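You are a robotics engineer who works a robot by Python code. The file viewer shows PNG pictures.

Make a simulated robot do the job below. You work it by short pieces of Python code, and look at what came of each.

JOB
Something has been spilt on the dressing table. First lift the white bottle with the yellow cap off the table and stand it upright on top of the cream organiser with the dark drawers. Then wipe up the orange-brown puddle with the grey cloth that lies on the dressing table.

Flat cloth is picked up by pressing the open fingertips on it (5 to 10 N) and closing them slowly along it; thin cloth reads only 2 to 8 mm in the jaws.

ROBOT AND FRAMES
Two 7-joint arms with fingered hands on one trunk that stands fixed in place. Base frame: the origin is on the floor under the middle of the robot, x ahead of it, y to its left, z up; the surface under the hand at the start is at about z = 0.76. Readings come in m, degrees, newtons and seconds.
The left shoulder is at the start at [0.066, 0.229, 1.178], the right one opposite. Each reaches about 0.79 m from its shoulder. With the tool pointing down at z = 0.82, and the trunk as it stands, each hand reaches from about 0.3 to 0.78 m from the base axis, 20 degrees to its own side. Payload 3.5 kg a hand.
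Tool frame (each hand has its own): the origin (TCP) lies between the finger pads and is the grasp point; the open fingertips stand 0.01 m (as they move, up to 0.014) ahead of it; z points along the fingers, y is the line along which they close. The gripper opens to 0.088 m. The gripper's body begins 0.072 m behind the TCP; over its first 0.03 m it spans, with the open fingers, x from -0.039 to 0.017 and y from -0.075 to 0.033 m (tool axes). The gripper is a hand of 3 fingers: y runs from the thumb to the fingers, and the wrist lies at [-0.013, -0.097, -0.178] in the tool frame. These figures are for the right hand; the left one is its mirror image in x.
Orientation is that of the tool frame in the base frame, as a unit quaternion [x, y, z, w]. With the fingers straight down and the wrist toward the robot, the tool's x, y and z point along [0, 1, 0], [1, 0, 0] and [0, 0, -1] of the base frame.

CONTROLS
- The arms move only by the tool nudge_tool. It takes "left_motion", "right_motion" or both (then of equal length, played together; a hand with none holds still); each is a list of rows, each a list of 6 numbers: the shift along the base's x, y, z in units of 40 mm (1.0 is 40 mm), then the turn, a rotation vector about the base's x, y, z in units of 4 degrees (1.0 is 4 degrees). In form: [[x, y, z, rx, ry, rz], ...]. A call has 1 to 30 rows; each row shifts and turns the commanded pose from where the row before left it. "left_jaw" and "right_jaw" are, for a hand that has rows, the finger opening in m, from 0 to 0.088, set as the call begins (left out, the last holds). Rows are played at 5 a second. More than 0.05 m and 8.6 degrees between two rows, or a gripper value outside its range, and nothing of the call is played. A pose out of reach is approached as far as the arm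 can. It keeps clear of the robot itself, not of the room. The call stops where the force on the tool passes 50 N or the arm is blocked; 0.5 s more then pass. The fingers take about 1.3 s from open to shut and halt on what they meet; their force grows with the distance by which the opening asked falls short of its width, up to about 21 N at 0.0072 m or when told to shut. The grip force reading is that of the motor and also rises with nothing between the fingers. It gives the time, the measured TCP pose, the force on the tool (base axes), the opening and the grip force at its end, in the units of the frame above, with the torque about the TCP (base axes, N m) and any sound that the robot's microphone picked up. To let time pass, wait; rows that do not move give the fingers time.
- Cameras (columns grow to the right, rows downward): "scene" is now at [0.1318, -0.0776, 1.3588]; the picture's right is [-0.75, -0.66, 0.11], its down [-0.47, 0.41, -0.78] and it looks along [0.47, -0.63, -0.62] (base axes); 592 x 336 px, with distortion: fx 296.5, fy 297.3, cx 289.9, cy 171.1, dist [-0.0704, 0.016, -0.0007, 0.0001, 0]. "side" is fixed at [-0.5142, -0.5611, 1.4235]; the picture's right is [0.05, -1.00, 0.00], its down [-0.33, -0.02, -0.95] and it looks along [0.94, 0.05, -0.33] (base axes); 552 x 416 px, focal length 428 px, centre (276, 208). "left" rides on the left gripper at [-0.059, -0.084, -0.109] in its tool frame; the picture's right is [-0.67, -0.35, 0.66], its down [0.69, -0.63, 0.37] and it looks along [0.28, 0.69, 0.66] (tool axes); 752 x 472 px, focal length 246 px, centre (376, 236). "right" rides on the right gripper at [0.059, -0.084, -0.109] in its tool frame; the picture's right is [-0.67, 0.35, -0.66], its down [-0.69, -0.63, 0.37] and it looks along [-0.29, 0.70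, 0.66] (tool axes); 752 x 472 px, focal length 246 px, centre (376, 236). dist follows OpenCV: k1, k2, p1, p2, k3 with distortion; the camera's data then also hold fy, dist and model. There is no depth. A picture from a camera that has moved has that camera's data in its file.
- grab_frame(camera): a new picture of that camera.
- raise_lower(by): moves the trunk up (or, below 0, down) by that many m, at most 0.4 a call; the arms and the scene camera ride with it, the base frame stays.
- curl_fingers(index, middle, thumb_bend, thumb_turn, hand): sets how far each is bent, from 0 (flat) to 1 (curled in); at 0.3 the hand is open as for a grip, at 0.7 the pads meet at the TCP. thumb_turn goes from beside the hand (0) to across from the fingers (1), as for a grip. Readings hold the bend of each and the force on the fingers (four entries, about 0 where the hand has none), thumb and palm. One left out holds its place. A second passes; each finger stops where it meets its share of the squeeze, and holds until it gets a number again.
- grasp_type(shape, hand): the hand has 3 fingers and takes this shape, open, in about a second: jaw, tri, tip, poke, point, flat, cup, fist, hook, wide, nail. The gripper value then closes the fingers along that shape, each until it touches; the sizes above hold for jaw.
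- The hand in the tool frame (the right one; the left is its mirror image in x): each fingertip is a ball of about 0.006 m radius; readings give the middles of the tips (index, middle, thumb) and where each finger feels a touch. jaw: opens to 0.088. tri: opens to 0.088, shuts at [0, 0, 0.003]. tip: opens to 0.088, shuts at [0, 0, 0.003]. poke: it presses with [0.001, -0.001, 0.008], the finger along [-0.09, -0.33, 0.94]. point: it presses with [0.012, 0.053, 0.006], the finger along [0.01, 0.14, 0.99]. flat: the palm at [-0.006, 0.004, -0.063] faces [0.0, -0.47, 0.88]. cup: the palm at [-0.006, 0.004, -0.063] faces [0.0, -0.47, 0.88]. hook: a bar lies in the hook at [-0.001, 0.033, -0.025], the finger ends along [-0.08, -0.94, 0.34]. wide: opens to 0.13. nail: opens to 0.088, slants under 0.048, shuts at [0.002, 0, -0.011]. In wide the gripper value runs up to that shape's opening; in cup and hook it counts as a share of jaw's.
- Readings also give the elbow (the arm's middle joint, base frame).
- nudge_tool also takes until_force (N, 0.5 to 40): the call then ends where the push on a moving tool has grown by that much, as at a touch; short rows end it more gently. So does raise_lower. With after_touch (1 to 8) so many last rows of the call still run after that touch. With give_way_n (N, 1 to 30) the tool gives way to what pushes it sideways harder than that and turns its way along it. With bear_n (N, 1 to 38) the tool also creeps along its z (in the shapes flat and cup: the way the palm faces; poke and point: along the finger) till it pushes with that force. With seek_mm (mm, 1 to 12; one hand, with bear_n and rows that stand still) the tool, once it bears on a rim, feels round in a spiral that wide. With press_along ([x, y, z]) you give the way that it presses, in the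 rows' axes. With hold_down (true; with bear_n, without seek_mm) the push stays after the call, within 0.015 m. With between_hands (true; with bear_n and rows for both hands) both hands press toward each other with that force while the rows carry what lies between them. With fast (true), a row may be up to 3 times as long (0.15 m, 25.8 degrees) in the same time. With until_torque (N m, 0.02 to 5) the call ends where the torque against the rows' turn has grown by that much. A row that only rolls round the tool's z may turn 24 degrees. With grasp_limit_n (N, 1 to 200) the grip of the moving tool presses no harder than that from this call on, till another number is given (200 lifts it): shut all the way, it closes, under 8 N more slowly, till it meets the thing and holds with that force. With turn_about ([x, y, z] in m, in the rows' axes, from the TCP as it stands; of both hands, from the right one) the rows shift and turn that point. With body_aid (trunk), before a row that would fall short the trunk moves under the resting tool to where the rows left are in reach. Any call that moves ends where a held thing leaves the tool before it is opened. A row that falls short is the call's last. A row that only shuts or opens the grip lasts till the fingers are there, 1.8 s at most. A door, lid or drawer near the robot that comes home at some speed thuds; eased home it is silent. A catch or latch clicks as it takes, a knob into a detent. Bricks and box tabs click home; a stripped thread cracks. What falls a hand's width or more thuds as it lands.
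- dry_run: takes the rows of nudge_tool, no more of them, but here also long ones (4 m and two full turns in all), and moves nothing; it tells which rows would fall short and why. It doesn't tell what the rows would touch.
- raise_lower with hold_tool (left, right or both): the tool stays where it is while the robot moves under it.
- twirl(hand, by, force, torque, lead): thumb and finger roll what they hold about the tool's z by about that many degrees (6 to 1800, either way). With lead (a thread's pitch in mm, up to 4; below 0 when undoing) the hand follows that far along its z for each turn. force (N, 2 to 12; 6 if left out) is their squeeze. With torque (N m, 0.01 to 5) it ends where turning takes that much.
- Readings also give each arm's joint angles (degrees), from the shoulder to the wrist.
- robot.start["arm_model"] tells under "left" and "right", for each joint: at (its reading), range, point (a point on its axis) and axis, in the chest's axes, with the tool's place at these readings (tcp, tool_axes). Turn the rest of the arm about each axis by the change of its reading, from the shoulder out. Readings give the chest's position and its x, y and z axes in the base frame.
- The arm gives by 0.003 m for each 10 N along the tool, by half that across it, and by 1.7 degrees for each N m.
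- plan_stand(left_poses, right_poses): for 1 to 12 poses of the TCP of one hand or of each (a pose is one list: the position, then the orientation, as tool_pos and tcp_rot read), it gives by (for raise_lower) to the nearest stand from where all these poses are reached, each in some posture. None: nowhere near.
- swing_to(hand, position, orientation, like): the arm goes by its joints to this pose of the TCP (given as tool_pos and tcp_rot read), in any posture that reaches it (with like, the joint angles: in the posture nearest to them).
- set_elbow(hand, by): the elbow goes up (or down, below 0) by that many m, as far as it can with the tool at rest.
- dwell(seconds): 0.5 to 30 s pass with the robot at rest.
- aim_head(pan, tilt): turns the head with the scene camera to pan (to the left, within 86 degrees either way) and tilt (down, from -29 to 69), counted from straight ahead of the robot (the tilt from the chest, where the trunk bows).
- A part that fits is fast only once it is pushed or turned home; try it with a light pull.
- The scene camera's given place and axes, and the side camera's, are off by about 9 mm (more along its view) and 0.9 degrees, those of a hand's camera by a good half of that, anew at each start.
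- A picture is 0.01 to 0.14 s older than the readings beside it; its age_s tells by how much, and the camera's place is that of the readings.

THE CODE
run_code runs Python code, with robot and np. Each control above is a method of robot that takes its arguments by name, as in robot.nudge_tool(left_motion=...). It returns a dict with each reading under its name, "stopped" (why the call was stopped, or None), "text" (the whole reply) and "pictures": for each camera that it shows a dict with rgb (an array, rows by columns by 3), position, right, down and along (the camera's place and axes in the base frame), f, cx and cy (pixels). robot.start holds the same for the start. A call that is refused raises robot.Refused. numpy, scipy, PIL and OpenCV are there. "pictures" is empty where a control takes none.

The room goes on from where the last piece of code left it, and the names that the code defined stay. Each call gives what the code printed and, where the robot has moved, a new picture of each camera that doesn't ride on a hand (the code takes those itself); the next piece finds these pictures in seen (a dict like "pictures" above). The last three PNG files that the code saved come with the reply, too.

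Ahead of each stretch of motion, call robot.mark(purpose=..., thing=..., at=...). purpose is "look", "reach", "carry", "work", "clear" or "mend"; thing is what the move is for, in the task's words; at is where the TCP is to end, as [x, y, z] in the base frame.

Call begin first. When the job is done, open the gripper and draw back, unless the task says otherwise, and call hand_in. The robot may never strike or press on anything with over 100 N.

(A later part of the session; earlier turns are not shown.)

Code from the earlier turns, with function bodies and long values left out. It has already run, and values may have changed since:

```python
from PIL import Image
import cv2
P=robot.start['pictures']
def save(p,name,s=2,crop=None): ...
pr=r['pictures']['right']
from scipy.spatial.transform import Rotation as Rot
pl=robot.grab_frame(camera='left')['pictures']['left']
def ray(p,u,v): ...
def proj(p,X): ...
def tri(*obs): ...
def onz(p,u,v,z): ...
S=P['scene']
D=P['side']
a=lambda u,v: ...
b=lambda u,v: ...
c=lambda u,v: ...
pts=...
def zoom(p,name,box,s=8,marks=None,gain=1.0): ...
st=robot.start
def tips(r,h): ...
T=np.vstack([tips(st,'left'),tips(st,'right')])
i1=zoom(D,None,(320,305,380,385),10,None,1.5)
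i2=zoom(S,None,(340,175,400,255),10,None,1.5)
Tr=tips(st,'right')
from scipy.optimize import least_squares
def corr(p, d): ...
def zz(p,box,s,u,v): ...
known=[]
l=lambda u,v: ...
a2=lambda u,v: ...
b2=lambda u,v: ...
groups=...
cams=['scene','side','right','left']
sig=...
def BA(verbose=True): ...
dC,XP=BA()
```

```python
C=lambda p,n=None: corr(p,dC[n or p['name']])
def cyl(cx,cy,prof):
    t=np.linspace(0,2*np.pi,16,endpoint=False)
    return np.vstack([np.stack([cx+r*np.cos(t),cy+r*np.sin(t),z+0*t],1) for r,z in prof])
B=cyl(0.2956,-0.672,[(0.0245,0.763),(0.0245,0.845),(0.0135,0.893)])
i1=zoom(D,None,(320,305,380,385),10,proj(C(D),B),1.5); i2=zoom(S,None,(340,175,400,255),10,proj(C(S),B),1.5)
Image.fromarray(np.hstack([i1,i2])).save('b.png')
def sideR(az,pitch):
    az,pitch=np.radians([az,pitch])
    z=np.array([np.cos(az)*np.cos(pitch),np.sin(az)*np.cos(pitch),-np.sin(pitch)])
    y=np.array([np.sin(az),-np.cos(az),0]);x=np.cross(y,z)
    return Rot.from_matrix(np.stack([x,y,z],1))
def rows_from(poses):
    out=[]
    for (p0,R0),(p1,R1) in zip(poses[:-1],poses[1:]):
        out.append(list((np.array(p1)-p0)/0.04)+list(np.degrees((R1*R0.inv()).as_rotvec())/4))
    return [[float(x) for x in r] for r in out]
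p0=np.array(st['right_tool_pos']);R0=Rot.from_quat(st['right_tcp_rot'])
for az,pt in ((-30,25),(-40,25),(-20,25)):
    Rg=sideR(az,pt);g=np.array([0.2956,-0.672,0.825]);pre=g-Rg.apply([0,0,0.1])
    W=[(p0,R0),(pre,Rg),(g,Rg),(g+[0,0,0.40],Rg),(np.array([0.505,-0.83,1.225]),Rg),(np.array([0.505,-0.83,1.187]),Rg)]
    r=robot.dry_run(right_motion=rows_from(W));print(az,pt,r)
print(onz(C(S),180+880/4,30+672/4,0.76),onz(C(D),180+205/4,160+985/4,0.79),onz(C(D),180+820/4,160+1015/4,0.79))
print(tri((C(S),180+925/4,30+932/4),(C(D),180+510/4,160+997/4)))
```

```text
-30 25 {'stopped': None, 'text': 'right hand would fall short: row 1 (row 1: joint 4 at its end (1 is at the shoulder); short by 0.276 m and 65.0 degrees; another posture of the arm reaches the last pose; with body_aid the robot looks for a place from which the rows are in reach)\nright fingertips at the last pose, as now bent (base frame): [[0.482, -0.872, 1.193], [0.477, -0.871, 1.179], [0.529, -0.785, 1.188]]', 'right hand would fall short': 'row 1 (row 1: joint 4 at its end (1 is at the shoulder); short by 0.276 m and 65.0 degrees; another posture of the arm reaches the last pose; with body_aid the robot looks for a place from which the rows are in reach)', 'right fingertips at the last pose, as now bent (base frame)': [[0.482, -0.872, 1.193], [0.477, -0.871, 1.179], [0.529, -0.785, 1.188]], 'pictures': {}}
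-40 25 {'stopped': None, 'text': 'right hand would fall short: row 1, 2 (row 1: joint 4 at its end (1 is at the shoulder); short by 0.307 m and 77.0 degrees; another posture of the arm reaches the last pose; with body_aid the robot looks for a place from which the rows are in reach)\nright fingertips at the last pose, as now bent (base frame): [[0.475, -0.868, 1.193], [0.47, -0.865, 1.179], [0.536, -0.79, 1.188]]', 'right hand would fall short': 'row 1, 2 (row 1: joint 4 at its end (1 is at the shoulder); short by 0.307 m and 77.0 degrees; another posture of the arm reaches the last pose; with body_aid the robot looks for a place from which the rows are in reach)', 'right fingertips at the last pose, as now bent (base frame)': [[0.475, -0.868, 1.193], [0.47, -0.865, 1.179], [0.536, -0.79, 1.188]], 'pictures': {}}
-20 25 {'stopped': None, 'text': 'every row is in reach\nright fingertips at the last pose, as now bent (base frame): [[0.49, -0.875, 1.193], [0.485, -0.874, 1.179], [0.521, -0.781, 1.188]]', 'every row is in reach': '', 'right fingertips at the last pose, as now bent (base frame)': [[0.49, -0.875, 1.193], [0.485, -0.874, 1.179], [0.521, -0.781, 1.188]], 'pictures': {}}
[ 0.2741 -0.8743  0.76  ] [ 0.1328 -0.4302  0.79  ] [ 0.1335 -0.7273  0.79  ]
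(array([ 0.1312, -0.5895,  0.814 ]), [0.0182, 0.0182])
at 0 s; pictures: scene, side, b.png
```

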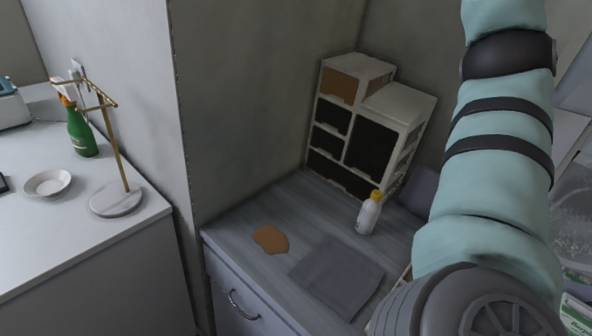

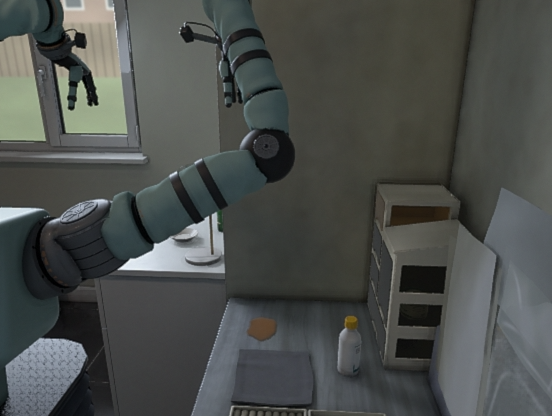

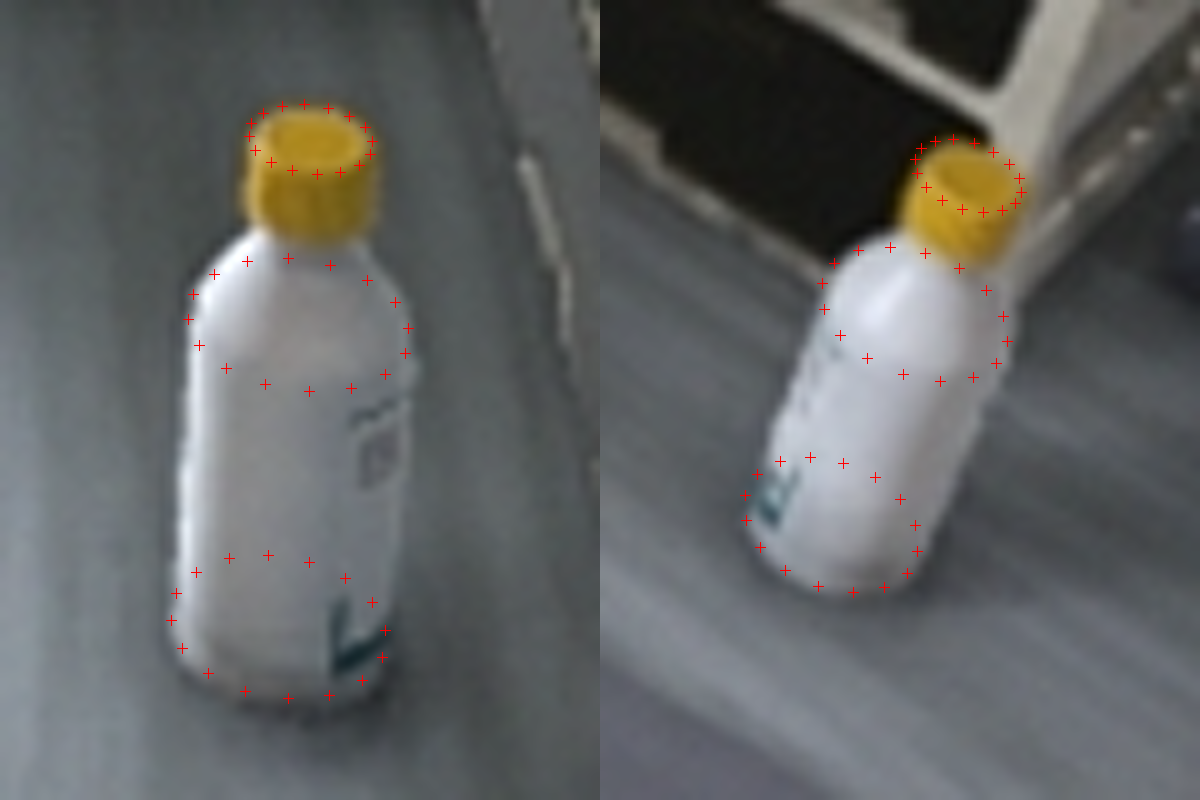

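```python
AM=st['arm_model']['right']
def fk(q,r=None):
    r=r or st
    Cx=np.array(r['chest axes']).T;Cp=np.array(r['chest position'])
    Tm=np.eye(4);P_=[];A_=[]
    for i in range(7):
        ax=np.array(AM['axis'][i]);ax=ax/np.linalg.norm(ax);pt=np.array(AM['point'][i])
        P_.append(Tm[:3,:3]@pt+Tm[:3,3]);A_.append(Tm[:3,:3]@ax)
        Ri=Rot.from_rotvec(ax*np.radians(q[i]-AM['at'][i])).as_matrix()
        M=np.eye(4);M[:3,:3]=Ri;M[:3,3]=pt-Ri@pt;Tm=Tm@M
    tcp=Cx@(Tm[:3,:3]@np.array(AM['tcp'])+Tm[:3,3])+Cp
    Rt=Rot.from_matrix(Cx@Tm[:3,:3]@np.array(AM['tool_axes']).T)
    return tcp,Rt,np.array(P_)@Cx.T+Cp,np.array(A_)@Cx.T
lim=np.array(AM['range'])
def ik(p,R,q0,r=None,it=60):
    q=np.array(q0,float)
    for _ in range(it):
        t,Rt,Pj,Aj=fk(q,r)
        e=np.r_[p-t,0.2*(R*Rt.inv()).as_rotvec()]
        if np.linalg.norm(e)<2e-4:break
        J=np.vstack([np.cross(Aj,t-Pj).T,0.2*Aj.T])
        dq=J.T@np.linalg.solve(J@J.T+1e-4*np.eye(6),e)
        dq*=min(1,0.2/np.abs(dq).max())
        q=np.clip(q+np.degrees(dq),lim[:,0],lim[:,1])
    return q,np.linalg.norm(e)
q0=st['right_joint angles'];print(fk(q0)[0],fk(q0)[2].round(3))
from scipy.spatial.transform import Slerp
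from scipy.interpolate import CubicSpline
WR=np.array([-0.013,-0.097,-0.178])
def sim(poses,q,r=None,every=2):
    for i,(p,R) in enumerate(poses):
        q,e=ik(p,R,q,r)
        if i%every==0 or i==len(poses)-1:
            Pj=fk(q,r)[2];print(i,p.round(3),q.round(0),round(e,4),'el',Pj[3].round(2),'wr',Pj[5].round(2))
    return q
def bez(ctrl,s):
    c=[np.array(x,float) for x in ctrl]
    while len(c)>1:c=[(1-s)*u+s*v for u,v in zip(c[:-1],c[1:])]
    return c[0]
Rg=sideR(-25,25);g=np.array([0.2956,-0.672,0.825]);pre=g-Rg.apply([0,0,0.09])
print(pre,np.degrees((Rg*R0.inv()).as_rotvec()))
sl=Slerp([0,1],Rot.concatenate([R0,Rg]))
N=24
path=[(bez([p0,[0.47,-0.55,1.15],[0.30,-0.60,0.98],pre],s),sl(min(1,s*1.1))) for s in np.linspace(0,1,N+1)]
q=sim(path,q0)
print(robot.dry_run(right_motion=rows_from(path))['text'])
# all postures at the grasp
rng=np.random.default_rng(0);sols=[]
for k in range(60):
    q_,e=ik(g,Rg,rng.uniform(lim[:,0],lim[:,1]),it=100)
    if e<1e-3: sols.append(q_)
for q_ in sorted(sols,key=lambda q:(q[5]>0,q[2])): print(q_.round(0),fk(q_)[2][3].round(2))
```

```text
[ 0.38452701 -0.40561344  1.35328943] [[ 0.053 -0.173  1.144]
 [ 0.075 -0.233  1.167]
 [ 0.095 -0.316  1.197]
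 [ 0.155 -0.498  1.289]
 [ 0.201 -0.491  1.372]
 [ 0.287 -0.418  1.531]
 [ 0.32  -0.418  1.487]]
[ 0.22167456 -0.637528    0.86303564] [  40.84000968  -64.10597416 -100.62622305]
0 [ 0.387 -0.408  1.35 ] [ 109.   96.  -39.   89.  156. -147.   83.] 0.0001 el [ 0.15 -0.5   1.29] wr [ 0.29 -0.42  1.53]
2 [ 0.403 -0.442  1.301] [  83.  111.  -29.   97.  138. -111.   65.] 0.0 el [ 0.09 -0.52  1.27] wr [ 0.29 -0.45  1.47]
4 [ 0.409 -0.472  1.253] [ 79. 126. -45. 107. 128. -79.  57.] 0.0001 el [ 0.02 -0.5   1.29] wr [ 0.28 -0.47  1.41]
6 [ 0.407 -0.499  1.206] [ 79. 135. -58. 116. 115. -57.  62.] 0.0 el [-0.02 -0.49  1.29] wr [ 0.26 -0.48  1.35]
8 [ 0.398 -0.522  1.161] [ 76. 141. -69. 123.  95. -41.  77.] 0.0001 el [-0.04 -0.48  1.29] wr [ 0.24 -0.49  1.29]
10 [ 0.384 -0.543  1.117] [ 79. 143. -82. 129.  65. -34. 106.] 0.0 el [-0.06 -0.48  1.29] wr [ 0.22 -0.49  1.23]
12 [ 0.365 -0.562  1.075] [  91.  145. -101.  133.   41.  -40.  131.] 0.0 el [-0.08 -0.48  1.25] wr [ 0.2  -0.49  1.17]
14 [ 0.342 -0.578  1.035] [  99.  147. -117.  135.   22.  -47.  152.] 0.0012 el [-0.09 -0.48  1.22] wr [ 0.18 -0.49  1.12]
16 [ 0.318 -0.593  0.997] [ 104.  147. -132.  134.    8.  -55.  172.] 0.0106 el [-0.09 -0.49  1.2 ] wr [ 0.17 -0.48  1.07]
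18 [ 0.292 -0.606  0.96 ] [ 118.  147. -147.  132.    1.  -61.  172.] 0.0746 el [-0.08 -0.49  1.16] wr [ 0.18 -0.47  1.04]
20 [ 0.267 -0.617  0.926] [ 128.  147. -147.  134.   -6.  -74.  172.] 0.1999 el [-0.06 -0.5   1.14] wr [ 0.21 -0.45  1.06]
22 [ 0.243 -0.628  0.893] [ 137.  147. -147.  143.  -12. -102.  172.] 0.3654 el [-0.04 -0.51  1.12] wr [ 0.22 -0.4   1.1 ]
24 [ 0.222 -0.638  0.863] [ 139.  147. -147.  144.  -17. -112.  172.] 0.4382 el [-0.04 -0.51  1.12] wr [ 0.23 -0.4   1.11]
every row is in reach
right fingertips at the last pose, as now bent (base frame): [[0.203, -0.681, 0.868], [0.198, -0.68, 0.855], [0.242, -0.59, 0.864]]
[  73.   90. -147.  106.   22.  -91.  -84.] [ 0.17 -0.52  1.18]
[ -27.   83.  -18.  105.    7.  -82. -127.] [ 0.   -0.54  1.11]
[ -29.   48.   13.  105.   -7.  -65. -172.] [-0.08 -0.46  0.98]
[-25.  36.  21. 105. -10. -59. 172.] [-0.08 -0.42  0.94]
[-25.  36.  21. 105. -10. -59. 172.] [-0.08 -0.42  0.94]
[-25.  36.  21. 105. -10. -59. 172.] [-0.08 -0.42  0.94]
[-25.  36.  21. 105. -10. -59. 172.] [-0.08 -0.42  0.94]
[-24.  33.  24. 105. -10. -57. 167.] [-0.08 -0.41  0.93]
[ 11.  -3.  71. 107.  13. -41.  78.] [ 0.08 -0.25  0.84]
[ 14.  -4.  74. 107.  16. -41.  73.] [ 0.09 -0.25  0.84]
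[ 18.  -5.  79. 107.  19. -41.  66.] [ 0.11 -0.24  0.85]
[ 24.  -5.  86. 107.  24. -43.  57.] [ 0.14 -0.23  0.85]
[ 28.  -6.  91. 107.  27. -44.  49.] [ 0.16 -0.23  0.86]
[ 37.  -5. 101. 107.  33. -47.  37.] [ 0.2  -0.23  0.87]
[ 53.   2. 121. 107.  41. -56.  15.] [ 0.27 -0.24  0.92]
[ 54.   3. 122. 107.  41. -57.  13.] [ 0.27 -0.24  0.93]
[ 62.   8. 132. 106.  44. -62.   3.] [ 0.3  -0.26  0.96]
[ 62.   9. 132. 106.  44. -62.   3.] [ 0.3  -0.26  0.96]
[ 72.  21. 146. 106.  45. -72. -13.] [ 0.34 -0.31  1.02]
[ 161.  131.  147.   99.    4.  -81. -118.] [ 0.04 -0.53  1.13]
[ 73.  22. 147. 106.  45. -73. -14.] [ 0.34 -0.31  1.02]
[ 73.  22. 147. 106.  45. -73. -14.] [ 0.34 -0.31  1.02]
[  73.   90. -147.  106.  148.   91.   43.] [ 0.17 -0.52  1.18]
[  53.   96. -121.  107.  145.   90.   34.] [ 0.13 -0.53  1.17]
[ 14.  98. -74. 107. 144.  88.  25.] [ 0.09 -0.54  1.16]
[  5.  97. -64. 107. 144.  87.  23.] [ 0.08 -0.54  1.15]
[-11.  93. -43. 106. 143.  86.  18.] [ 0.05 -0.54  1.14]
[-19.  90. -32. 106. 142.  84.  13.] [ 0.03 -0.54  1.13]
[   2.    1.   60.  107.  164.   41. -105.] [ 0.04 -0.27  0.84]
[   2.    1.   60.  107.  164.   41. -105.] [ 0.04 -0.27  0.84]
[161. 131. 147.  99. 138.  81.  16.] [ 0.04 -0.53  1.13]
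at 0 s; pictures: scene, side
```

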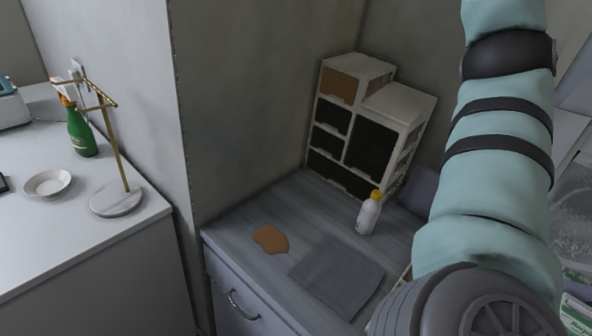

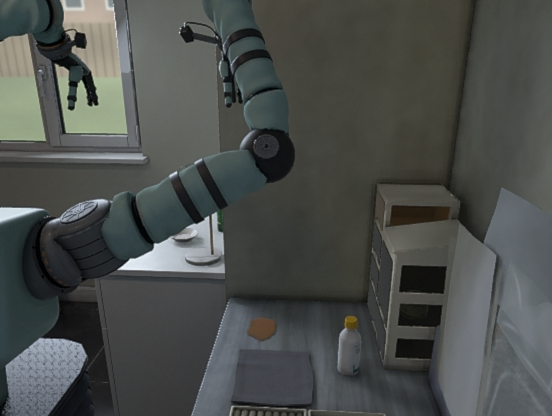

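```python
def downR(az):
    az=np.radians(az);y=np.array([np.cos(az),np.sin(az),0]);z=np.array([0,0,-1.]);return Rot.from_matrix(np.stack([np.cross(y,z),y,z],1))
def fam(p,R,n=50):
    sols=[]
    for k in range(n):
        q_,e=ik(np.array(p,float),R,rng.uniform(lim[:,0],lim[:,1]),it=80)
        if e<1e-3 and not any(np.abs(q_-s).max()<12 for s in sols): sols.append(q_)
    for q_ in sorted(sols,key=lambda q:(q[5]>0,q[2])): print('  ',q_.round(0),fk(q_)[2][3].round(2))
print('place');fam([0.505,-0.83,1.19],sideR(-25,25))
for az in (0,-45,-90):
    print('cloth',az);fam([0.262,-0.50,0.77],downR(az))
print('wipe');fam([0.48,-0.46,0.77],downR(0))
qB,_=ik(pre,Rg,[-11,93,-43,106,143,86,18]);qA,_=ik(pre,Rg,[-27,83,-18,105,7,-82,-127]);qC,_=ik(pre,Rg,[11,-3,71,107,13,-41,78])
for nm,qq in (('A',qA),('B',qB),('C',qC)):
    print(nm,qq.round(0))
    for s in np.linspace(0,1,9):
        t,R_,Pj,_=fk(np.array(q0)*(1-s)+s*qq);print('   ',t.round(2),'z',R_.apply([0,0,1]).round(2),'el',Pj[3].round(2),'wr',Pj[5].round(2))
```

```text
place
   [ 46.  90. -18.  52.  50. -62. 140.] [ 0.16 -0.53  1.18]
   [ 46.  75.  16.  52.  30. -69. 124.] [ 0.2  -0.51  1.12]
   [ 57.  60.  43.  53.   5. -69. 103.] [ 0.25 -0.48  1.1 ]
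   [ 67.  54.  58.  53. -10. -64.  90.] [ 0.28 -0.45  1.11]
   [ 76.  50.  70.  54. -23. -58.  78.] [ 0.31 -0.43  1.13]
   [ 95.  48.  97.  54. -50. -41.  55.] [ 0.33 -0.4   1.2 ]
   [107.  50. 112.  54. -66. -29.  43.] [ 0.32 -0.39  1.24]
   [115.  54. 124.  53. -81. -19.  36.] [ 0.3  -0.4   1.27]
   [ 127.   64.  144.   53. -164.   -4.   84.] [ 0.26 -0.42  1.31]
   [ 128.   95. -147.   53. -129.   39.  -42.] [ 0.17 -0.5   1.28]
   [ 115.   98. -124.   53. -136.   44.  -47.] [ 0.16 -0.51  1.26]
   [  98.  100. -100.   54. -141.   48.  -52.] [ 0.15 -0.51  1.24]
   [  59.   97.  -46.   53. -151.   56.  -63.] [ 0.15 -0.52  1.21]
   [  46.   90.  -16.   52. -164.   62.  -74.] [ 0.16 -0.53  1.17]
   [-53. 141.  -7.  41. -70.  21. -48.] [ 0.21 -0.46  1.28]
   [ -57.  131.   25.   41. -106.   34.  -47.] [ 0.18 -0.48  1.26]
   [  49.   69.   27.   52.  162.   70. -102.] [ 0.22 -0.5   1.11]
   [  76.   50.   70.   54.  126.   58. -133.] [ 0.31 -0.43  1.13]
cloth 0
   [  82.  109. -147.  116.  -55.  -27.  162.] [ 0.08 -0.53  1.22]
   [-54.  96.   2. 115. -22. -14. 118.] [ 0.01 -0.54  1.19]
   [-48.  76.  11. 115.  53. -20.  32.] [-0.06 -0.52  1.13]
   [-42.  59.  18. 115.  70. -38.  11.] [-0.1  -0.49  1.06]
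   [  33.   -3.   96.  118.   71. -144.  -25.] [ 0.18 -0.24  0.87]
   [  47.   -0.  110.  118.   62. -148.  -37.] [ 0.24 -0.24  0.9 ]
   [  61.    8.  125.  117.   42. -144.  -59.] [ 0.3  -0.26  0.96]
   [150. 112. 147. 112. -55. -24. 160.] [ 0.07 -0.53  1.22]
   [  82.  109. -147.  116.  112.   27.  -31.] [ 0.08 -0.53  1.22]
   [  41.  110. -104.  118.  115.   26.  -32.] [ 0.08 -0.53  1.22]
   [-53.  93.   4. 115. 164.  13. -83.] [ 0.   -0.54  1.18]
   [ -51.   86.    7.  115. -164.   13. -120.] [-0.02 -0.53  1.16]
   [ -51.   84.    8.  115. -153.   14. -134.] [-0.03 -0.53  1.15]
   [ -46.   70.   14.  115. -131.   27. -172.] [-0.08 -0.51  1.1 ]
   [ -42.   59.   18.  115. -129.   38.  172.] [-0.1  -0.49  1.06]
   [ -14.   13.   48.  117. -160.   97.  114.] [-0.04 -0.33  0.87]
   [ 14.  -2.  76. 118. 164. 129.  72.] [ 0.09 -0.25  0.84]
   [ 55.   4. 119. 118. 113. 147.  13.] [ 0.28 -0.25  0.93]
   [170. 112. 127. 111. 113.  25. -32.] [ 0.08 -0.53  1.22]
cloth -45
   [  84.  102. -147.  127.   10.  -60.  164.] [ 0.12 -0.53  1.21]
   [  1. 105. -56. 128.  19. -60. 151.] [ 0.08 -0.54  1.2 ]
   [-18. 103. -35. 127.  21. -60. 147.] [ 0.06 -0.54  1.19]
   [-34.  95. -14. 126.  25. -61. 137.] [ 0.03 -0.54  1.17]
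   [-37.  64.   7. 126.  35. -69. 101.] [-0.07 -0.5   1.06]
   [-30.  38.  19. 126.  39. -79.  74.] [-0.1  -0.42  0.96]
   [-21.  17.  31. 127.  40. -88.  52.] [-0.08 -0.34  0.89]
   [ -4.  -5.  50. 128.  38. -95.  26.] [ 0.01 -0.24  0.85]
   [ 11. -14.  67. 128.  35. -98.   9.] [ 0.08 -0.19  0.85]
   [  37.  -17.   95.  129.   30. -100.  -15.] [ 0.19 -0.16  0.88]
   [ 78.   4. 140. 127.  17. -93. -65.] [ 0.34 -0.21  1.02]
   [ 84.  13. 147. 127.  13. -90. -78.] [ 0.36 -0.25  1.06]
   [  84.  102. -147.  127.  158.   60.  -48.] [ 0.12 -0.53  1.21]
   [-13.   4.  40. 127. 164.  92. 163.] [-0.04 -0.28  0.86]
   [ -5.  -4.  49. 128. 160.  95. 150.] [ 0.   -0.24  0.85]
   [ 17. -16.  73. 129. 153.  99. 123.] [ 0.11 -0.18  0.85]
   [ 34. -18.  92. 129. 149. 100. 107.] [ 0.18 -0.16  0.88]
   [ 72.  -3. 133. 128. 142.  95.  68.] [ 0.32 -0.19  0.99]
   [158. 119. 147. 122. 164.  58. -66.] [ 0.06 -0.53  1.19]
cloth -90
   [ -14.   79.  -16.  124.   65. -110.  168.] [ 0.03 -0.53  1.08]
   [ -18.   52.    3.  124.   57. -125.  150.] [-0.03 -0.48  0.97]
   [ -12.   22.   19.  124.   37. -127.  120.] [-0.03 -0.36  0.88]
   [  -7.    9.   27.  125.   24. -122.  102.] [-0.   -0.3   0.85]
   [  13.  -15.   53.  126.   -2. -101.   62.] [ 0.09 -0.18  0.85]
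   [ 29. -22.  73. 126. -12. -88.  42.] [ 0.16 -0.14  0.88]
   [ 92.   2. 147. 125. -10. -42. -44.] [ 0.36 -0.18  1.09]
   [ -16.   35.   12.  124.  135.  129. -138.] [-0.04 -0.42  0.92]
   [ 74. -16. 125. 126. 130.  57. 144.] [ 0.31 -0.13  1.  ]
   [ 87.  -4. 141. 125. 141.  46. 125.] [ 0.35 -0.16  1.06]
wipe
   [  79.   84. -120.   94.   13.  -14.  108.] [ 0.21 -0.5   1.18]
   [ 54.  87. -85.  95.  47. -20.  67.] [ 0.18 -0.52  1.14]
   [ 26.  81. -46.  94.  63. -33.  45.] [ 0.14 -0.53  1.09]
   [ 13.  69. -20.  93.  66. -47.  34.] [ 0.11 -0.51  1.03]
   [ 12.  33.  18.  93.  61. -81.  13.] [ 0.11 -0.41  0.9 ]
   [  28.    7.   49.   94.   46. -101.  -10.] [ 0.18 -0.28  0.87]
   [  44.   -3.   72.   95.   33. -104.  -28.] [ 0.24 -0.23  0.9 ]
   [  66.   -4.  102.   95.   14. -100.  -53.] [ 0.31 -0.2   0.97]
   [ 82.   3. 125.  94.  -3. -89. -75.] [ 0.36 -0.21  1.05]
   [  96.   76. -147.   93.  142.   17.  -24.] [ 0.25 -0.47  1.2 ]
   [  71.   86. -108.   95. -159.   15.  -98.] [ 0.2  -0.51  1.17]
   [  61.   87.  -95.   95. -148.   18. -114.] [ 0.19 -0.52  1.15]
   [  46.   86.  -75.   95. -139.   23. -131.] [ 0.17 -0.52  1.13]
   [  30.   83.  -52.   94. -134.   30. -147.] [ 0.15 -0.53  1.1 ]
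   [   9.   55.   -3.   93. -147.   62.  172.] [ 0.1  -0.48  0.97]
   [  11.   35.   16.   93. -164.   80.  148.] [ 0.11 -0.41  0.9 ]
   [ 32.   3.  55.  94. 159. 102. 102.] [ 0.2  -0.27  0.88]
   [ 43.  -2.  70.  95. 148. 104.  88.] [ 0.24 -0.23  0.9 ]
A [ -56.   91.   -4.  121.    8.  -93. -110.]
    [ 0.38 -0.41  1.35] z [ 0. -0. -1.] el [ 0.16 -0.5   1.29] wr [ 0.29 -0.42  1.53]
    [ 0.43 -0.46  1.26] z [-0.15 -0.35 -0.93] el [ 0.17 -0.51  1.26] wr [ 0.36 -0.42  1.45]
    [ 0.44 -0.53  1.18] z [-0.27 -0.66 -0.7 ] el [ 0.17 -0.52  1.22] wr [ 0.41 -0.43  1.35]
    [ 0.43 -0.58  1.1 ] z [-0.27 -0.89 -0.38] el [ 0.15 -0.53  1.19] wr [ 0.42 -0.44  1.25]
    [ 0.4  -0.63  1.04] z [-0.1  -0.99 -0.05] el [ 0.13 -0.53  1.17] wr [ 0.4  -0.46  1.14]
    [ 0.37 -0.66  0.99] z [ 0.21 -0.97  0.16] el [ 0.09 -0.54  1.15] wr [ 0.36 -0.47  1.05]
    [ 0.33 -0.67  0.94] z [ 0.55 -0.82  0.15] el [ 0.05 -0.54  1.15] wr [ 0.29 -0.48  0.99]
    [ 0.28 -0.66  0.9 ] z [ 0.79 -0.61 -0.07] el [ 0.02 -0.54  1.16] wr [ 0.2  -0.48  0.94]
    [ 0.22 -0.64  0.86] z [ 0.82 -0.38 -0.42] el [-0.01 -0.54  1.18] wr [ 0.11 -0.48  0.93]
B [-24. 106. -46. 123. 135.  99.  28.]
    [ 0.38 -0.41  1.35] z [ 0. -0. -1.] el [ 0.16 -0.5   1.29] wr [ 0.29 -0.42  1.53]
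    [ 0.42 -0.34  1.28] z [-0.16  0.36 -0.92] el [ 0.16 -0.51  1.26] wr [ 0.36 -0.42  1.45]
    [ 0.47 -0.3   1.21] z [-0.18  0.67 -0.72] el [ 0.15 -0.52  1.24] wr [ 0.4  -0.43  1.36]
    [ 0.51 -0.3   1.15] z [-0.03  0.87 -0.49] el [ 0.14 -0.52  1.22] wr [ 0.42 -0.45  1.25]
    [ 0.54 -0.33  1.08] z [ 0.26  0.91 -0.31] el [ 0.13 -0.53  1.21] wr [ 0.4  -0.46  1.15]
    [ 0.53 -0.4   1.  ] z [ 0.58  0.78 -0.24] el [ 0.11 -0.53  1.2 ] wr [ 0.36 -0.47  1.06]
    [ 0.48 -0.48  0.92] z [ 0.84  0.47 -0.28] el [ 0.09 -0.54  1.2 ] wr [ 0.29 -0.48  0.99]
    [ 0.37 -0.57  0.87] z [ 0.93  0.06 -0.37] el [ 0.07 -0.54  1.2 ] wr [ 0.2  -0.48  0.95]
    [ 0.22 -0.64  0.86] z [ 0.82 -0.38 -0.42] el [ 0.06 -0.54  1.2 ] wr [ 0.11 -0.48  0.93]
C [  0.  -9.  72. 124.  25. -49.  80.]
    [ 0.38 -0.41  1.35] z [ 0. -0. -1.] el [ 0.16 -0.5   1.29] wr [ 0.29 -0.42  1.53]
    [ 0.45 -0.33  1.33] z [ 0.07  0.07 -0.99] el [ 0.22 -0.48  1.26] wr [ 0.34 -0.36  1.49]
    [ 0.5  -0.27  1.29] z [ 0.15  0.27 -0.95] el [ 0.27 -0.46  1.21] wr [ 0.38 -0.34  1.44]
    [ 0.54 -0.24  1.26] z [ 0.22  0.54 -0.81] el [ 0.3  -0.44  1.13] wr [ 0.41 -0.34  1.37]
    [ 0.57 -0.26  1.23] z [ 0.35  0.75 -0.56] el [ 0.29 -0.41  1.04] wr [ 0.42 -0.38  1.29]
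    [ 0.58 -0.33  1.18] z [ 0.58  0.76 -0.29] el [ 0.25 -0.38  0.95] wr [ 0.4  -0.42  1.2 ]
    [ 0.55 -0.45  1.08] z [ 0.84  0.52 -0.14] el [ 0.19 -0.34  0.89] wr [ 0.34 -0.46  1.09]
    [ 0.43 -0.57  0.96] z [ 0.97  0.09 -0.21] el [ 0.1  -0.28  0.85] wr [ 0.25 -0.49  0.99]
    [ 0.22 -0.64  0.86] z [ 0.82 -0.38 -0.42] el [ 0.02 -0.22  0.84] wr [ 0.11 -0.48  0.93]
at 0 s; pictures: none, as the robot has not moved
```

```python
def ease(t,a=0.2):
    # trapezoid speed profile
    t=np.clip(t,0,1);v=1/(1-a)
    return np.where(t<a,v*t*t/(2*a),np.where(t>1-a,1-v*(1-t)**2/(2*a),v*(t-a/2)))
def mkpath(ctrl,Ra,Rb,N,a=0.2,r0=0,r1=1):
    sl=Slerp([0,1],Rot.concatenate([Ra,Rb]))
    ss=np.linspace(0,1,400);PP=np.array([bez(ctrl,s) for s in ss]);L=np.r_[0,np.cumsum(np.linalg.norm(np.diff(PP,axis=0),axis=1))];L=L/max(L[-1],1e-9)
    out=[]
    for t in np.linspace(0,1,N+1):
        e=float(ease(t,a));s=np.interp(e,L,ss) if L[-1]>0 else e
        out.append((bez(ctrl,s),sl(float(np.clip((e-r0)/(r1-r0),0,1)))))
    return out
def chk(rows):
    r=np.array(rows);return np.linalg.norm(r[:,:3],axis=1).max()*0.04,np.linalg.norm(r[:,3:],axis=1).max()*4
Rg=sideR(-25,27);g=np.array([0.2956,-0.672,0.824])
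h=np.array([np.cos(np.radians(-25)),np.sin(np.radians(-25)),0])
w1=g-0.06*h+[0,0,0.11];print(w1)
ctrl=[p0,[0.46,-0.54,1.17],[0.27,-0.65,1.05],w1]
path1=mkpath(ctrl,R0,Rg,24);print(chk(rows_from(path1)))
print(robot.dry_run(right_motion=rows_from(path1))['text'])
Rp=sideR(-25,27);pl_=np.array([0.503,-0.825,1.187])
W=path1[::2]+[(g-0.04*h+[0,0,0.02],Rg),(g,Rg),(g+[0,0,0.2],Rg),(g+[0.02,0,0.38],Rg),(pl_+[-0.1,0.08,0.05],Rp),(pl_+[0,0,0.035],Rp),(pl_,Rp),(pl_-0.1*h+[0,0,0.03],Rp),(np.array([0.36,-0.6,1.1]),downR(-20)),(np.array([0.262,-0.5,0.85]),downR(0)),(np.array([0.262,-0.5,0.77]),downR(0)),(np.array([0.49,-0.46,0.77]),downR(0))]
print(robot.dry_run(right_motion=rows_from(W))['text'])
# my own estimate of the posture, with joints kept off their ends
def ik2(p,R,q0,r=None,it=25,gain=0.3):
    q=np.array(q0,float);mid=lim.mean(1);hw=(lim[:,1]-lim[:,0])/2
    for k in range(it):
        t,Rt,Pj,Aj=fk(q,r);e=np.r_[p-t,0.2*(R*Rt.inv()).as_rotvec()]
        J=np.vstack([np.cross(Aj,t-Pj).T,0.2*Aj.T]);Jp=J.T@np.linalg.inv(J@J.T+1e-4*np.eye(6))
        dq=Jp@e+((np.eye(7)-Jp@J)@(-gain*((q-mid)/hw)**3) if k<it-8 else 0)
        dq*=min(1,0.1/max(np.abs(dq).max(),1e-9));q=np.clip(q+np.degrees(dq),lim[:,0],lim[:,1])
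    return q,np.linalg.norm(e)
q=q0
for i,(p,R) in enumerate(path1+W[13:]):
    q,e=ik2(p,R,q,it=25 if i<25 else 60);Pj=fk(q)[2]
    if i%2==0 or i>24: print(i,p.round(3),q.round(0),round(e,4),'el',Pj[3].round(2),'wr',Pj[5].round(2))
```

```text
[ 0.24122153 -0.6466429   0.934     ]
(np.float64(0.02744833492544886), np.float64(6.534784491123883))
every row is in reach
right fingertips at the last pose, as now bent (base frame): [[0.222, -0.691, 0.939], [0.217, -0.689, 0.926], [0.261, -0.6, 0.935]]
every row is in reach
right fingertips at the last pose, as now bent (base frame): [[0.537, -0.453, 0.77], [0.538, -0.467, 0.769], [0.438, -0.458, 0.77]]
0 [ 0.387 -0.408  1.35 ] [ 127.  100.  -62.   89.  152. -136.   74.] 0.0 el [ 0.13 -0.5   1.3 ] wr [ 0.29 -0.42  1.53]
2 [ 0.39  -0.415  1.341] [ 121.  102.  -57.   91.  149. -132.   73.] 0.0 el [ 0.13 -0.5   1.29] wr [ 0.29 -0.43  1.52]
4 [ 0.398 -0.435  1.314] [ 100.  108.  -42.   97.  140. -118.   69.] 0.0 el [ 0.1  -0.51  1.27] wr [ 0.28 -0.44  1.48]
6 [ 0.404 -0.466  1.272] [ 88. 123. -46. 106. 128. -89.  63.] 0.0 el [ 0.03 -0.51  1.28] wr [ 0.27 -0.46  1.43]
8 [ 0.4   -0.499  1.228] [ 93. 132. -63. 115. 115. -70.  68.] 0.0 el [-0.02 -0.5   1.27] wr [ 0.25 -0.48  1.37]
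10 [ 0.387 -0.531  1.186] [ 90. 140. -73. 122.  98. -53.  79.] 0.0 el [-0.05 -0.49  1.27] wr [ 0.23 -0.49  1.31]
12 [ 0.368 -0.561  1.144] [ 85. 146. -82. 128.  75. -40. 101.] 0.0 el [-0.08 -0.47  1.27] wr [ 0.21 -0.5   1.25]
14 [ 0.343 -0.588  1.103] [ 91. 147. -97. 131.  50. -40. 127.] 0.0233 el [-0.08 -0.47  1.25] wr [ 0.2 -0.5  1.2]
16 [ 0.314 -0.611  1.062] [  94.  147. -110.  133.   29.  -45.  153.] 0.0433 el [-0.09 -0.48  1.24] wr [ 0.18 -0.5   1.14]
18 [ 0.285 -0.63   1.02 ] [  99.  147. -124.  133.   14.  -52.  172.] 0.0546 el [-0.09 -0.48  1.22] wr [ 0.17 -0.49  1.09]
20 [ 0.258 -0.643  0.976] [ 114.  147. -141.  132.    6.  -61.  172.] 0.1181 el [-0.08 -0.49  1.17] wr [ 0.18 -0.48  1.05]
22 [ 0.244 -0.647  0.945] [ 124.  147. -147.  132.    1.  -70.  172.] 0.1766 el [-0.07 -0.5   1.15] wr [ 0.2  -0.47  1.05]
24 [ 0.241 -0.647  0.934] [ 128.  147. -147.  133.   -1.  -76.  172.] 0.2112 el [-0.06 -0.5   1.14] wr [ 0.21 -0.46  1.06]
25 [ 0.259 -0.655  0.844] [ 142.  147. -147.  135.  -11.  -98.  172.] 0.3965 el [-0.03 -0.51  1.11] wr [ 0.24 -0.43  1.1 ]
26 [ 0.296 -0.672  0.824] [ 148.  147. -147.  128.   -9.  -94.  172.] 0.4025 el [-0.02 -0.51  1.1 ] wr [ 0.26 -0.46  1.11]
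27 [ 0.296 -0.672  1.024] [ 127.  147. -134.  128.   28.  -76.  172.] 0.0847 el [-0.06 -0.5   1.15] wr [ 0.22 -0.5   1.11]
28 [ 0.316 -0.672  1.204] [104. 145. -88. 123.  68. -84. 170.] 0.0 el [-0.07 -0.49  1.23] wr [ 0.21 -0.51  1.27]
29 [ 0.403 -0.745  1.237] [ 86. 126. -75.  95.  69. -71. 162.] 0.0 el [ 0.02 -0.51  1.27] wr [ 0.3  -0.59  1.31]
30 [ 0.503 -0.825  1.222] [ 52.  85.  -3.  49.  44. -71. 129.] 0.0 el [ 0.18 -0.52  1.17] wr [ 0.4  -0.67  1.29]
31 [ 0.503 -0.825  1.187] [ 66.  53.  57.  55.  -9. -68.  90.] 0.0 el [ 0.28 -0.45  1.11] wr [ 0.4  -0.67  1.26]
32 [ 0.412 -0.783  1.217] [ 80.  41.  76.  85. -13. -80.  63.] 0.0 el [ 0.33 -0.39  1.13] wr [ 0.3  -0.63  1.29]
33 [ 0.36 -0.6   1.1 ] [ 115.   33.   99.  103.  -38. -110.  -57.] 0.0 el [ 0.35 -0.3   1.27] wr [ 0.26 -0.58  1.28]
34 [ 0.262 -0.5    0.85 ] [  90.   31.  135.  125.   -5. -126. -100.] 0.0 el [ 0.36 -0.33  1.13] wr [ 0.17 -0.51  1.03]
35 [ 0.262 -0.5    0.77 ] [  67.   13.  131.  117.   31. -138.  -72.] 0.0 el [ 0.32 -0.28  0.99] wr [ 0.17 -0.51  0.95]
36 [ 0.49 -0.46  0.77] [ 25.  11.  43.  92.  48. -97.  -5.] 0.0 el [ 0.17 -0.31  0.87] wr [ 0.39 -0.47  0.95]
at 0 s; pictures: scene, side
```

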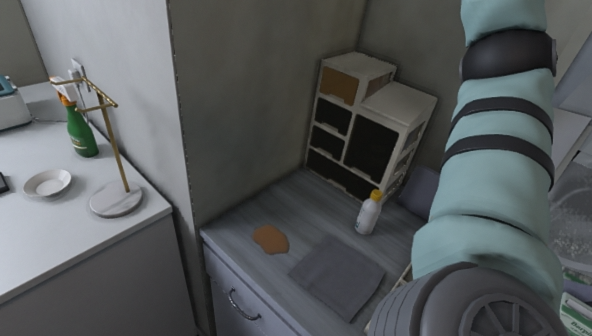

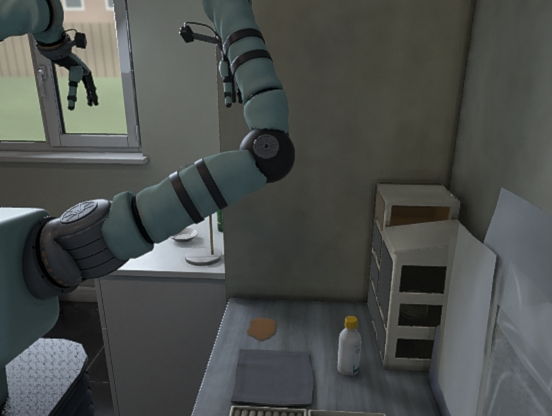

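```python
def show(r):
    for k in ('stopped','time','right_tool_pos','right_tcp_rot','right_ft_force','right_ft_torque','right_width','right_grasp_force','right_finger forces','right_joint angles','right_elbow','chest position'):
        print(k,r.get(k))
    ex=[l for l in r['text'].split('\n') if not l.startswith(('left_','right_','time','chest','trunk','head'))]
    print(ex)
def cam(n):
    p=robot.grab_frame(camera=n)['pictures'][n];p['name']=n;return p
robot.mark(purpose='reach',thing='white bottle with the yellow cap',at=[float(x) for x in g])
r1=robot.nudge_tool(right_motion=rows_from(path1),right_jaw=0.088)
cmd=path1[-1]
show(r1)
h1=cam('right');s1=cam('scene');d1=cam('side')
B=cyl(0.2956,-0.672,[(0.0245,0.763),(0.0245,0.845),(0.0135,0.893)])
zoom(h1,'c.png',(0,0,752,472),2,proj(C(h1),B),1.3)
```

```text
stopped None
time 6.2
right_tool_pos [0.2394, -0.6437, 0.9356]
right_tcp_rot [0.834, -0.186, 0.506, 0.113]
right_ft_force [0.3, 0.4, 0.4]
right_ft_torque [0.0, 0.03, 0.0]
right_width 0.0876
right_grasp_force 0.0
right_finger forces [0.0, 0.1, 0.0, 0.0, 0.1, 0.1]
right_joint angles [16.2, -2.6, 82.5, 132.6, 30.6, -76.0, 78.4]
right_elbow [0.1029, -0.2524, 0.8461]
chest position [0.0138, -0.0006, 1.1476]
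["right joints allow a turn about the tool's z of: [180.0, -310.0]"]
at 6 s; pictures: scene, side, c.png
```

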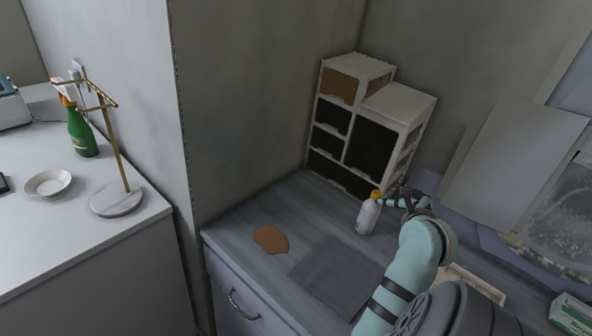

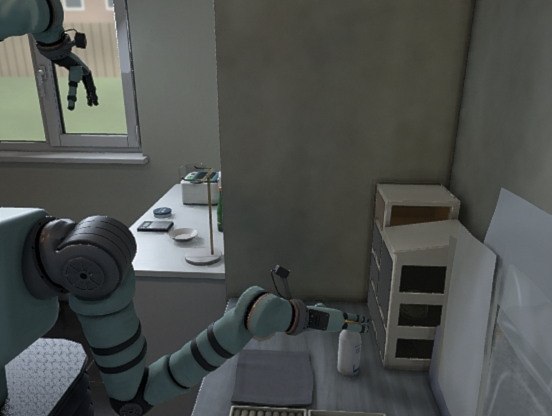

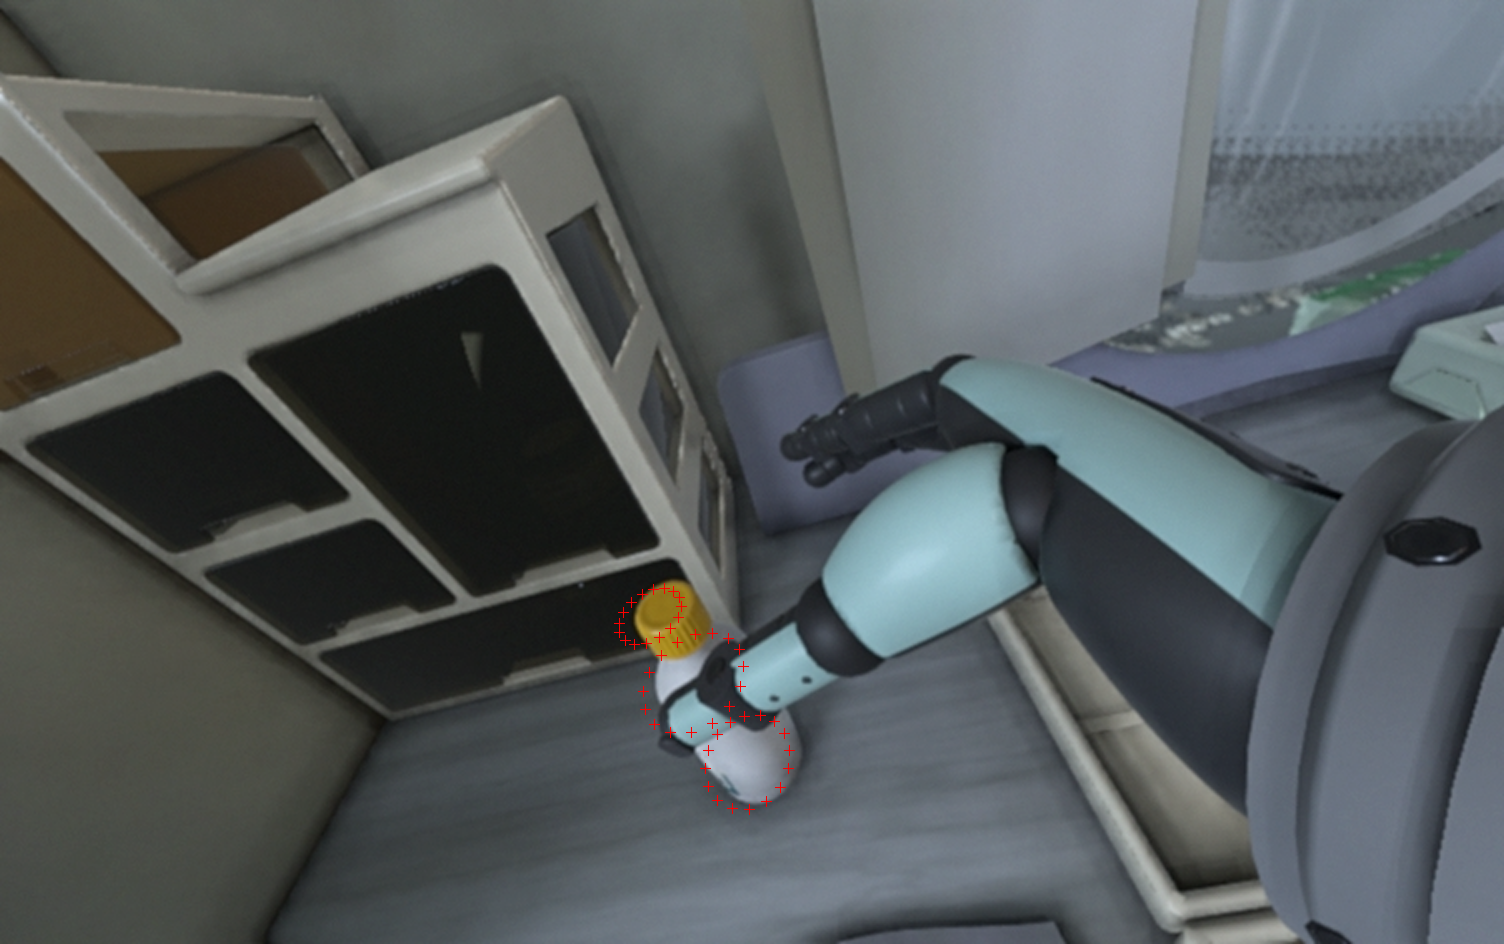

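```python
c1=lambda u,v:(h1,u/2-0.5,v/2-0.5)
pts['cap top'].append(c1(664,606))
pts['org bottom far front'].append(c1(390,718))
pts['org top near back'].append(c1(321,97))
pts['org low near back']=[a(1030,270),c1(562,97)]
pts['org low near front'].append(c1(487,162))
pts['cloth nr'].append(c1(1055,923))
dC,XP=BA()
T1=tips(r1,'right')
bx=XP['cap top']
B=cyl(bx[0],bx[1],[(0.0245,0.763),(0.0245,0.845),(0.0135,bx[2])])
zoom(h1,'c.png',(280,190,450,420),5,proj(C(h1),np.vstack([B,T1])),1.3)
i1=zoom(d1,None,(320,295,385,385),10,proj(C(d1),np.vstack([B,T1])),1.5); i2=zoom(s1,None,(345,165,425,255),10,proj(C(s1),np.vstack([B,T1])),1.5)
Image.fromarray(np.hstack([i1,i2])).save('b.png')
```

```text
cap top [ 0.2904 -0.6718  0.8945] [[0.2, -0.1], [0.3, 0.2], [-0.0, 0.6], [-0.4, 0.3]]
puddle [ 0.4361 -0.4596  0.7609] [[0.5, -0.1], [0.1, -0.2], [-0.3, -0.4]]
cloth fl [ 0.3384 -0.4141  0.7645] [[0.3, -0.1], [0.2, 0.5], [-0.2, -0.6]]
cloth fr [ 0.3436 -0.5807  0.7629] [[-0.1, 0.1], [-0.7, -0.1], [0.7, 0.5]]
cloth nr [ 0.1762 -0.5859  0.7634] [[-0.6, 0.4], [-0.6, -0.1], [0.1, -0.3]]
cloth nl [ 0.1721 -0.4213  0.7631] [[0.1, -0.1], [-0.1, -0.0]]
table corner [ 0.5825 -0.3465  0.7613] [[0.1, 0.2], [-0.2, -0.3], [0.4, -0.1], [0.1, 0.1]]
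org top far front [ 0.5771 -0.7549  1.1224] [[0.2, 0.3], [-0.5, 0.4], [1.3, -0.1]]
org top far back [ 0.5804 -0.9238  1.1231] [[-0.9, -0.3], [0.1, 0.1], [-0.2, 0.4]]
org top near back [ 0.4372 -0.923   1.1229] [[0.0, -0.4], [0.5, 0.4], [-0.5, 0.1], [-0.3, 0.0]]
org top near front [ 0.4407 -0.7557  1.1218] [[0.1, 0.5], [0.1, -1.0]]
org low far front [ 0.4355 -0.7547  1.0543] [[0.0, -0.4], [-0.1, 0.4]]
org low far back [ 0.4319 -0.9207  1.0806] [[0.0, -0.1], [-0.0, 0.0]]
org low near front [ 0.299  -0.7535  1.0533] [[1.5, 0.4], [0.0, -0.6], [-0.1, 0.2]]
org bottom far front [ 0.5795 -0.7553  0.7628] [[-1.4, 0.0], [0.0, 0.0], [0.2, -0.1]]
dish [ 0.9102 -0.1199  0.8286] [[0.5, 0.1], [-0.0, -0.3], [-0.4, 0.0]]
stand foot [ 0.7705 -0.26    0.8158] [[-0.0, -0.0], [0.3, 0.1], [-0.3, -0.2], [0.1, -0.2]]
counter corner [ 0.667  -0.3219  0.7975] [[-0.5, 0.2], [0.3, -0.2]]
counter corner2 [0.6592 0.1155 0.8142] [[-0.0, 0.0], [-0.0, -0.0]]
stand bar [ 0.6868 -0.2608  1.0893] [[0.0, -0.6], [-0.0, 0.6], [-0.3, 0.4]]
org low near back [ 0.3011 -0.924   1.0812] [[-0.4, -0.1], [0.2, -0.1]]
scene [ 7.1 -2.5  0.5] [ 0.29 -0.01 -0.51]
side [ -3.9  -2.1 -14. ] [ 0.03 -0.46 -0.17]
right [-4.   2.2 -0.3] [-0.41 -0.2  -0.01]
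left [-1.   2.1  0.3] [-0.14  0.01 -0.06]
at 6 s; pictures: c.png, b.png
```

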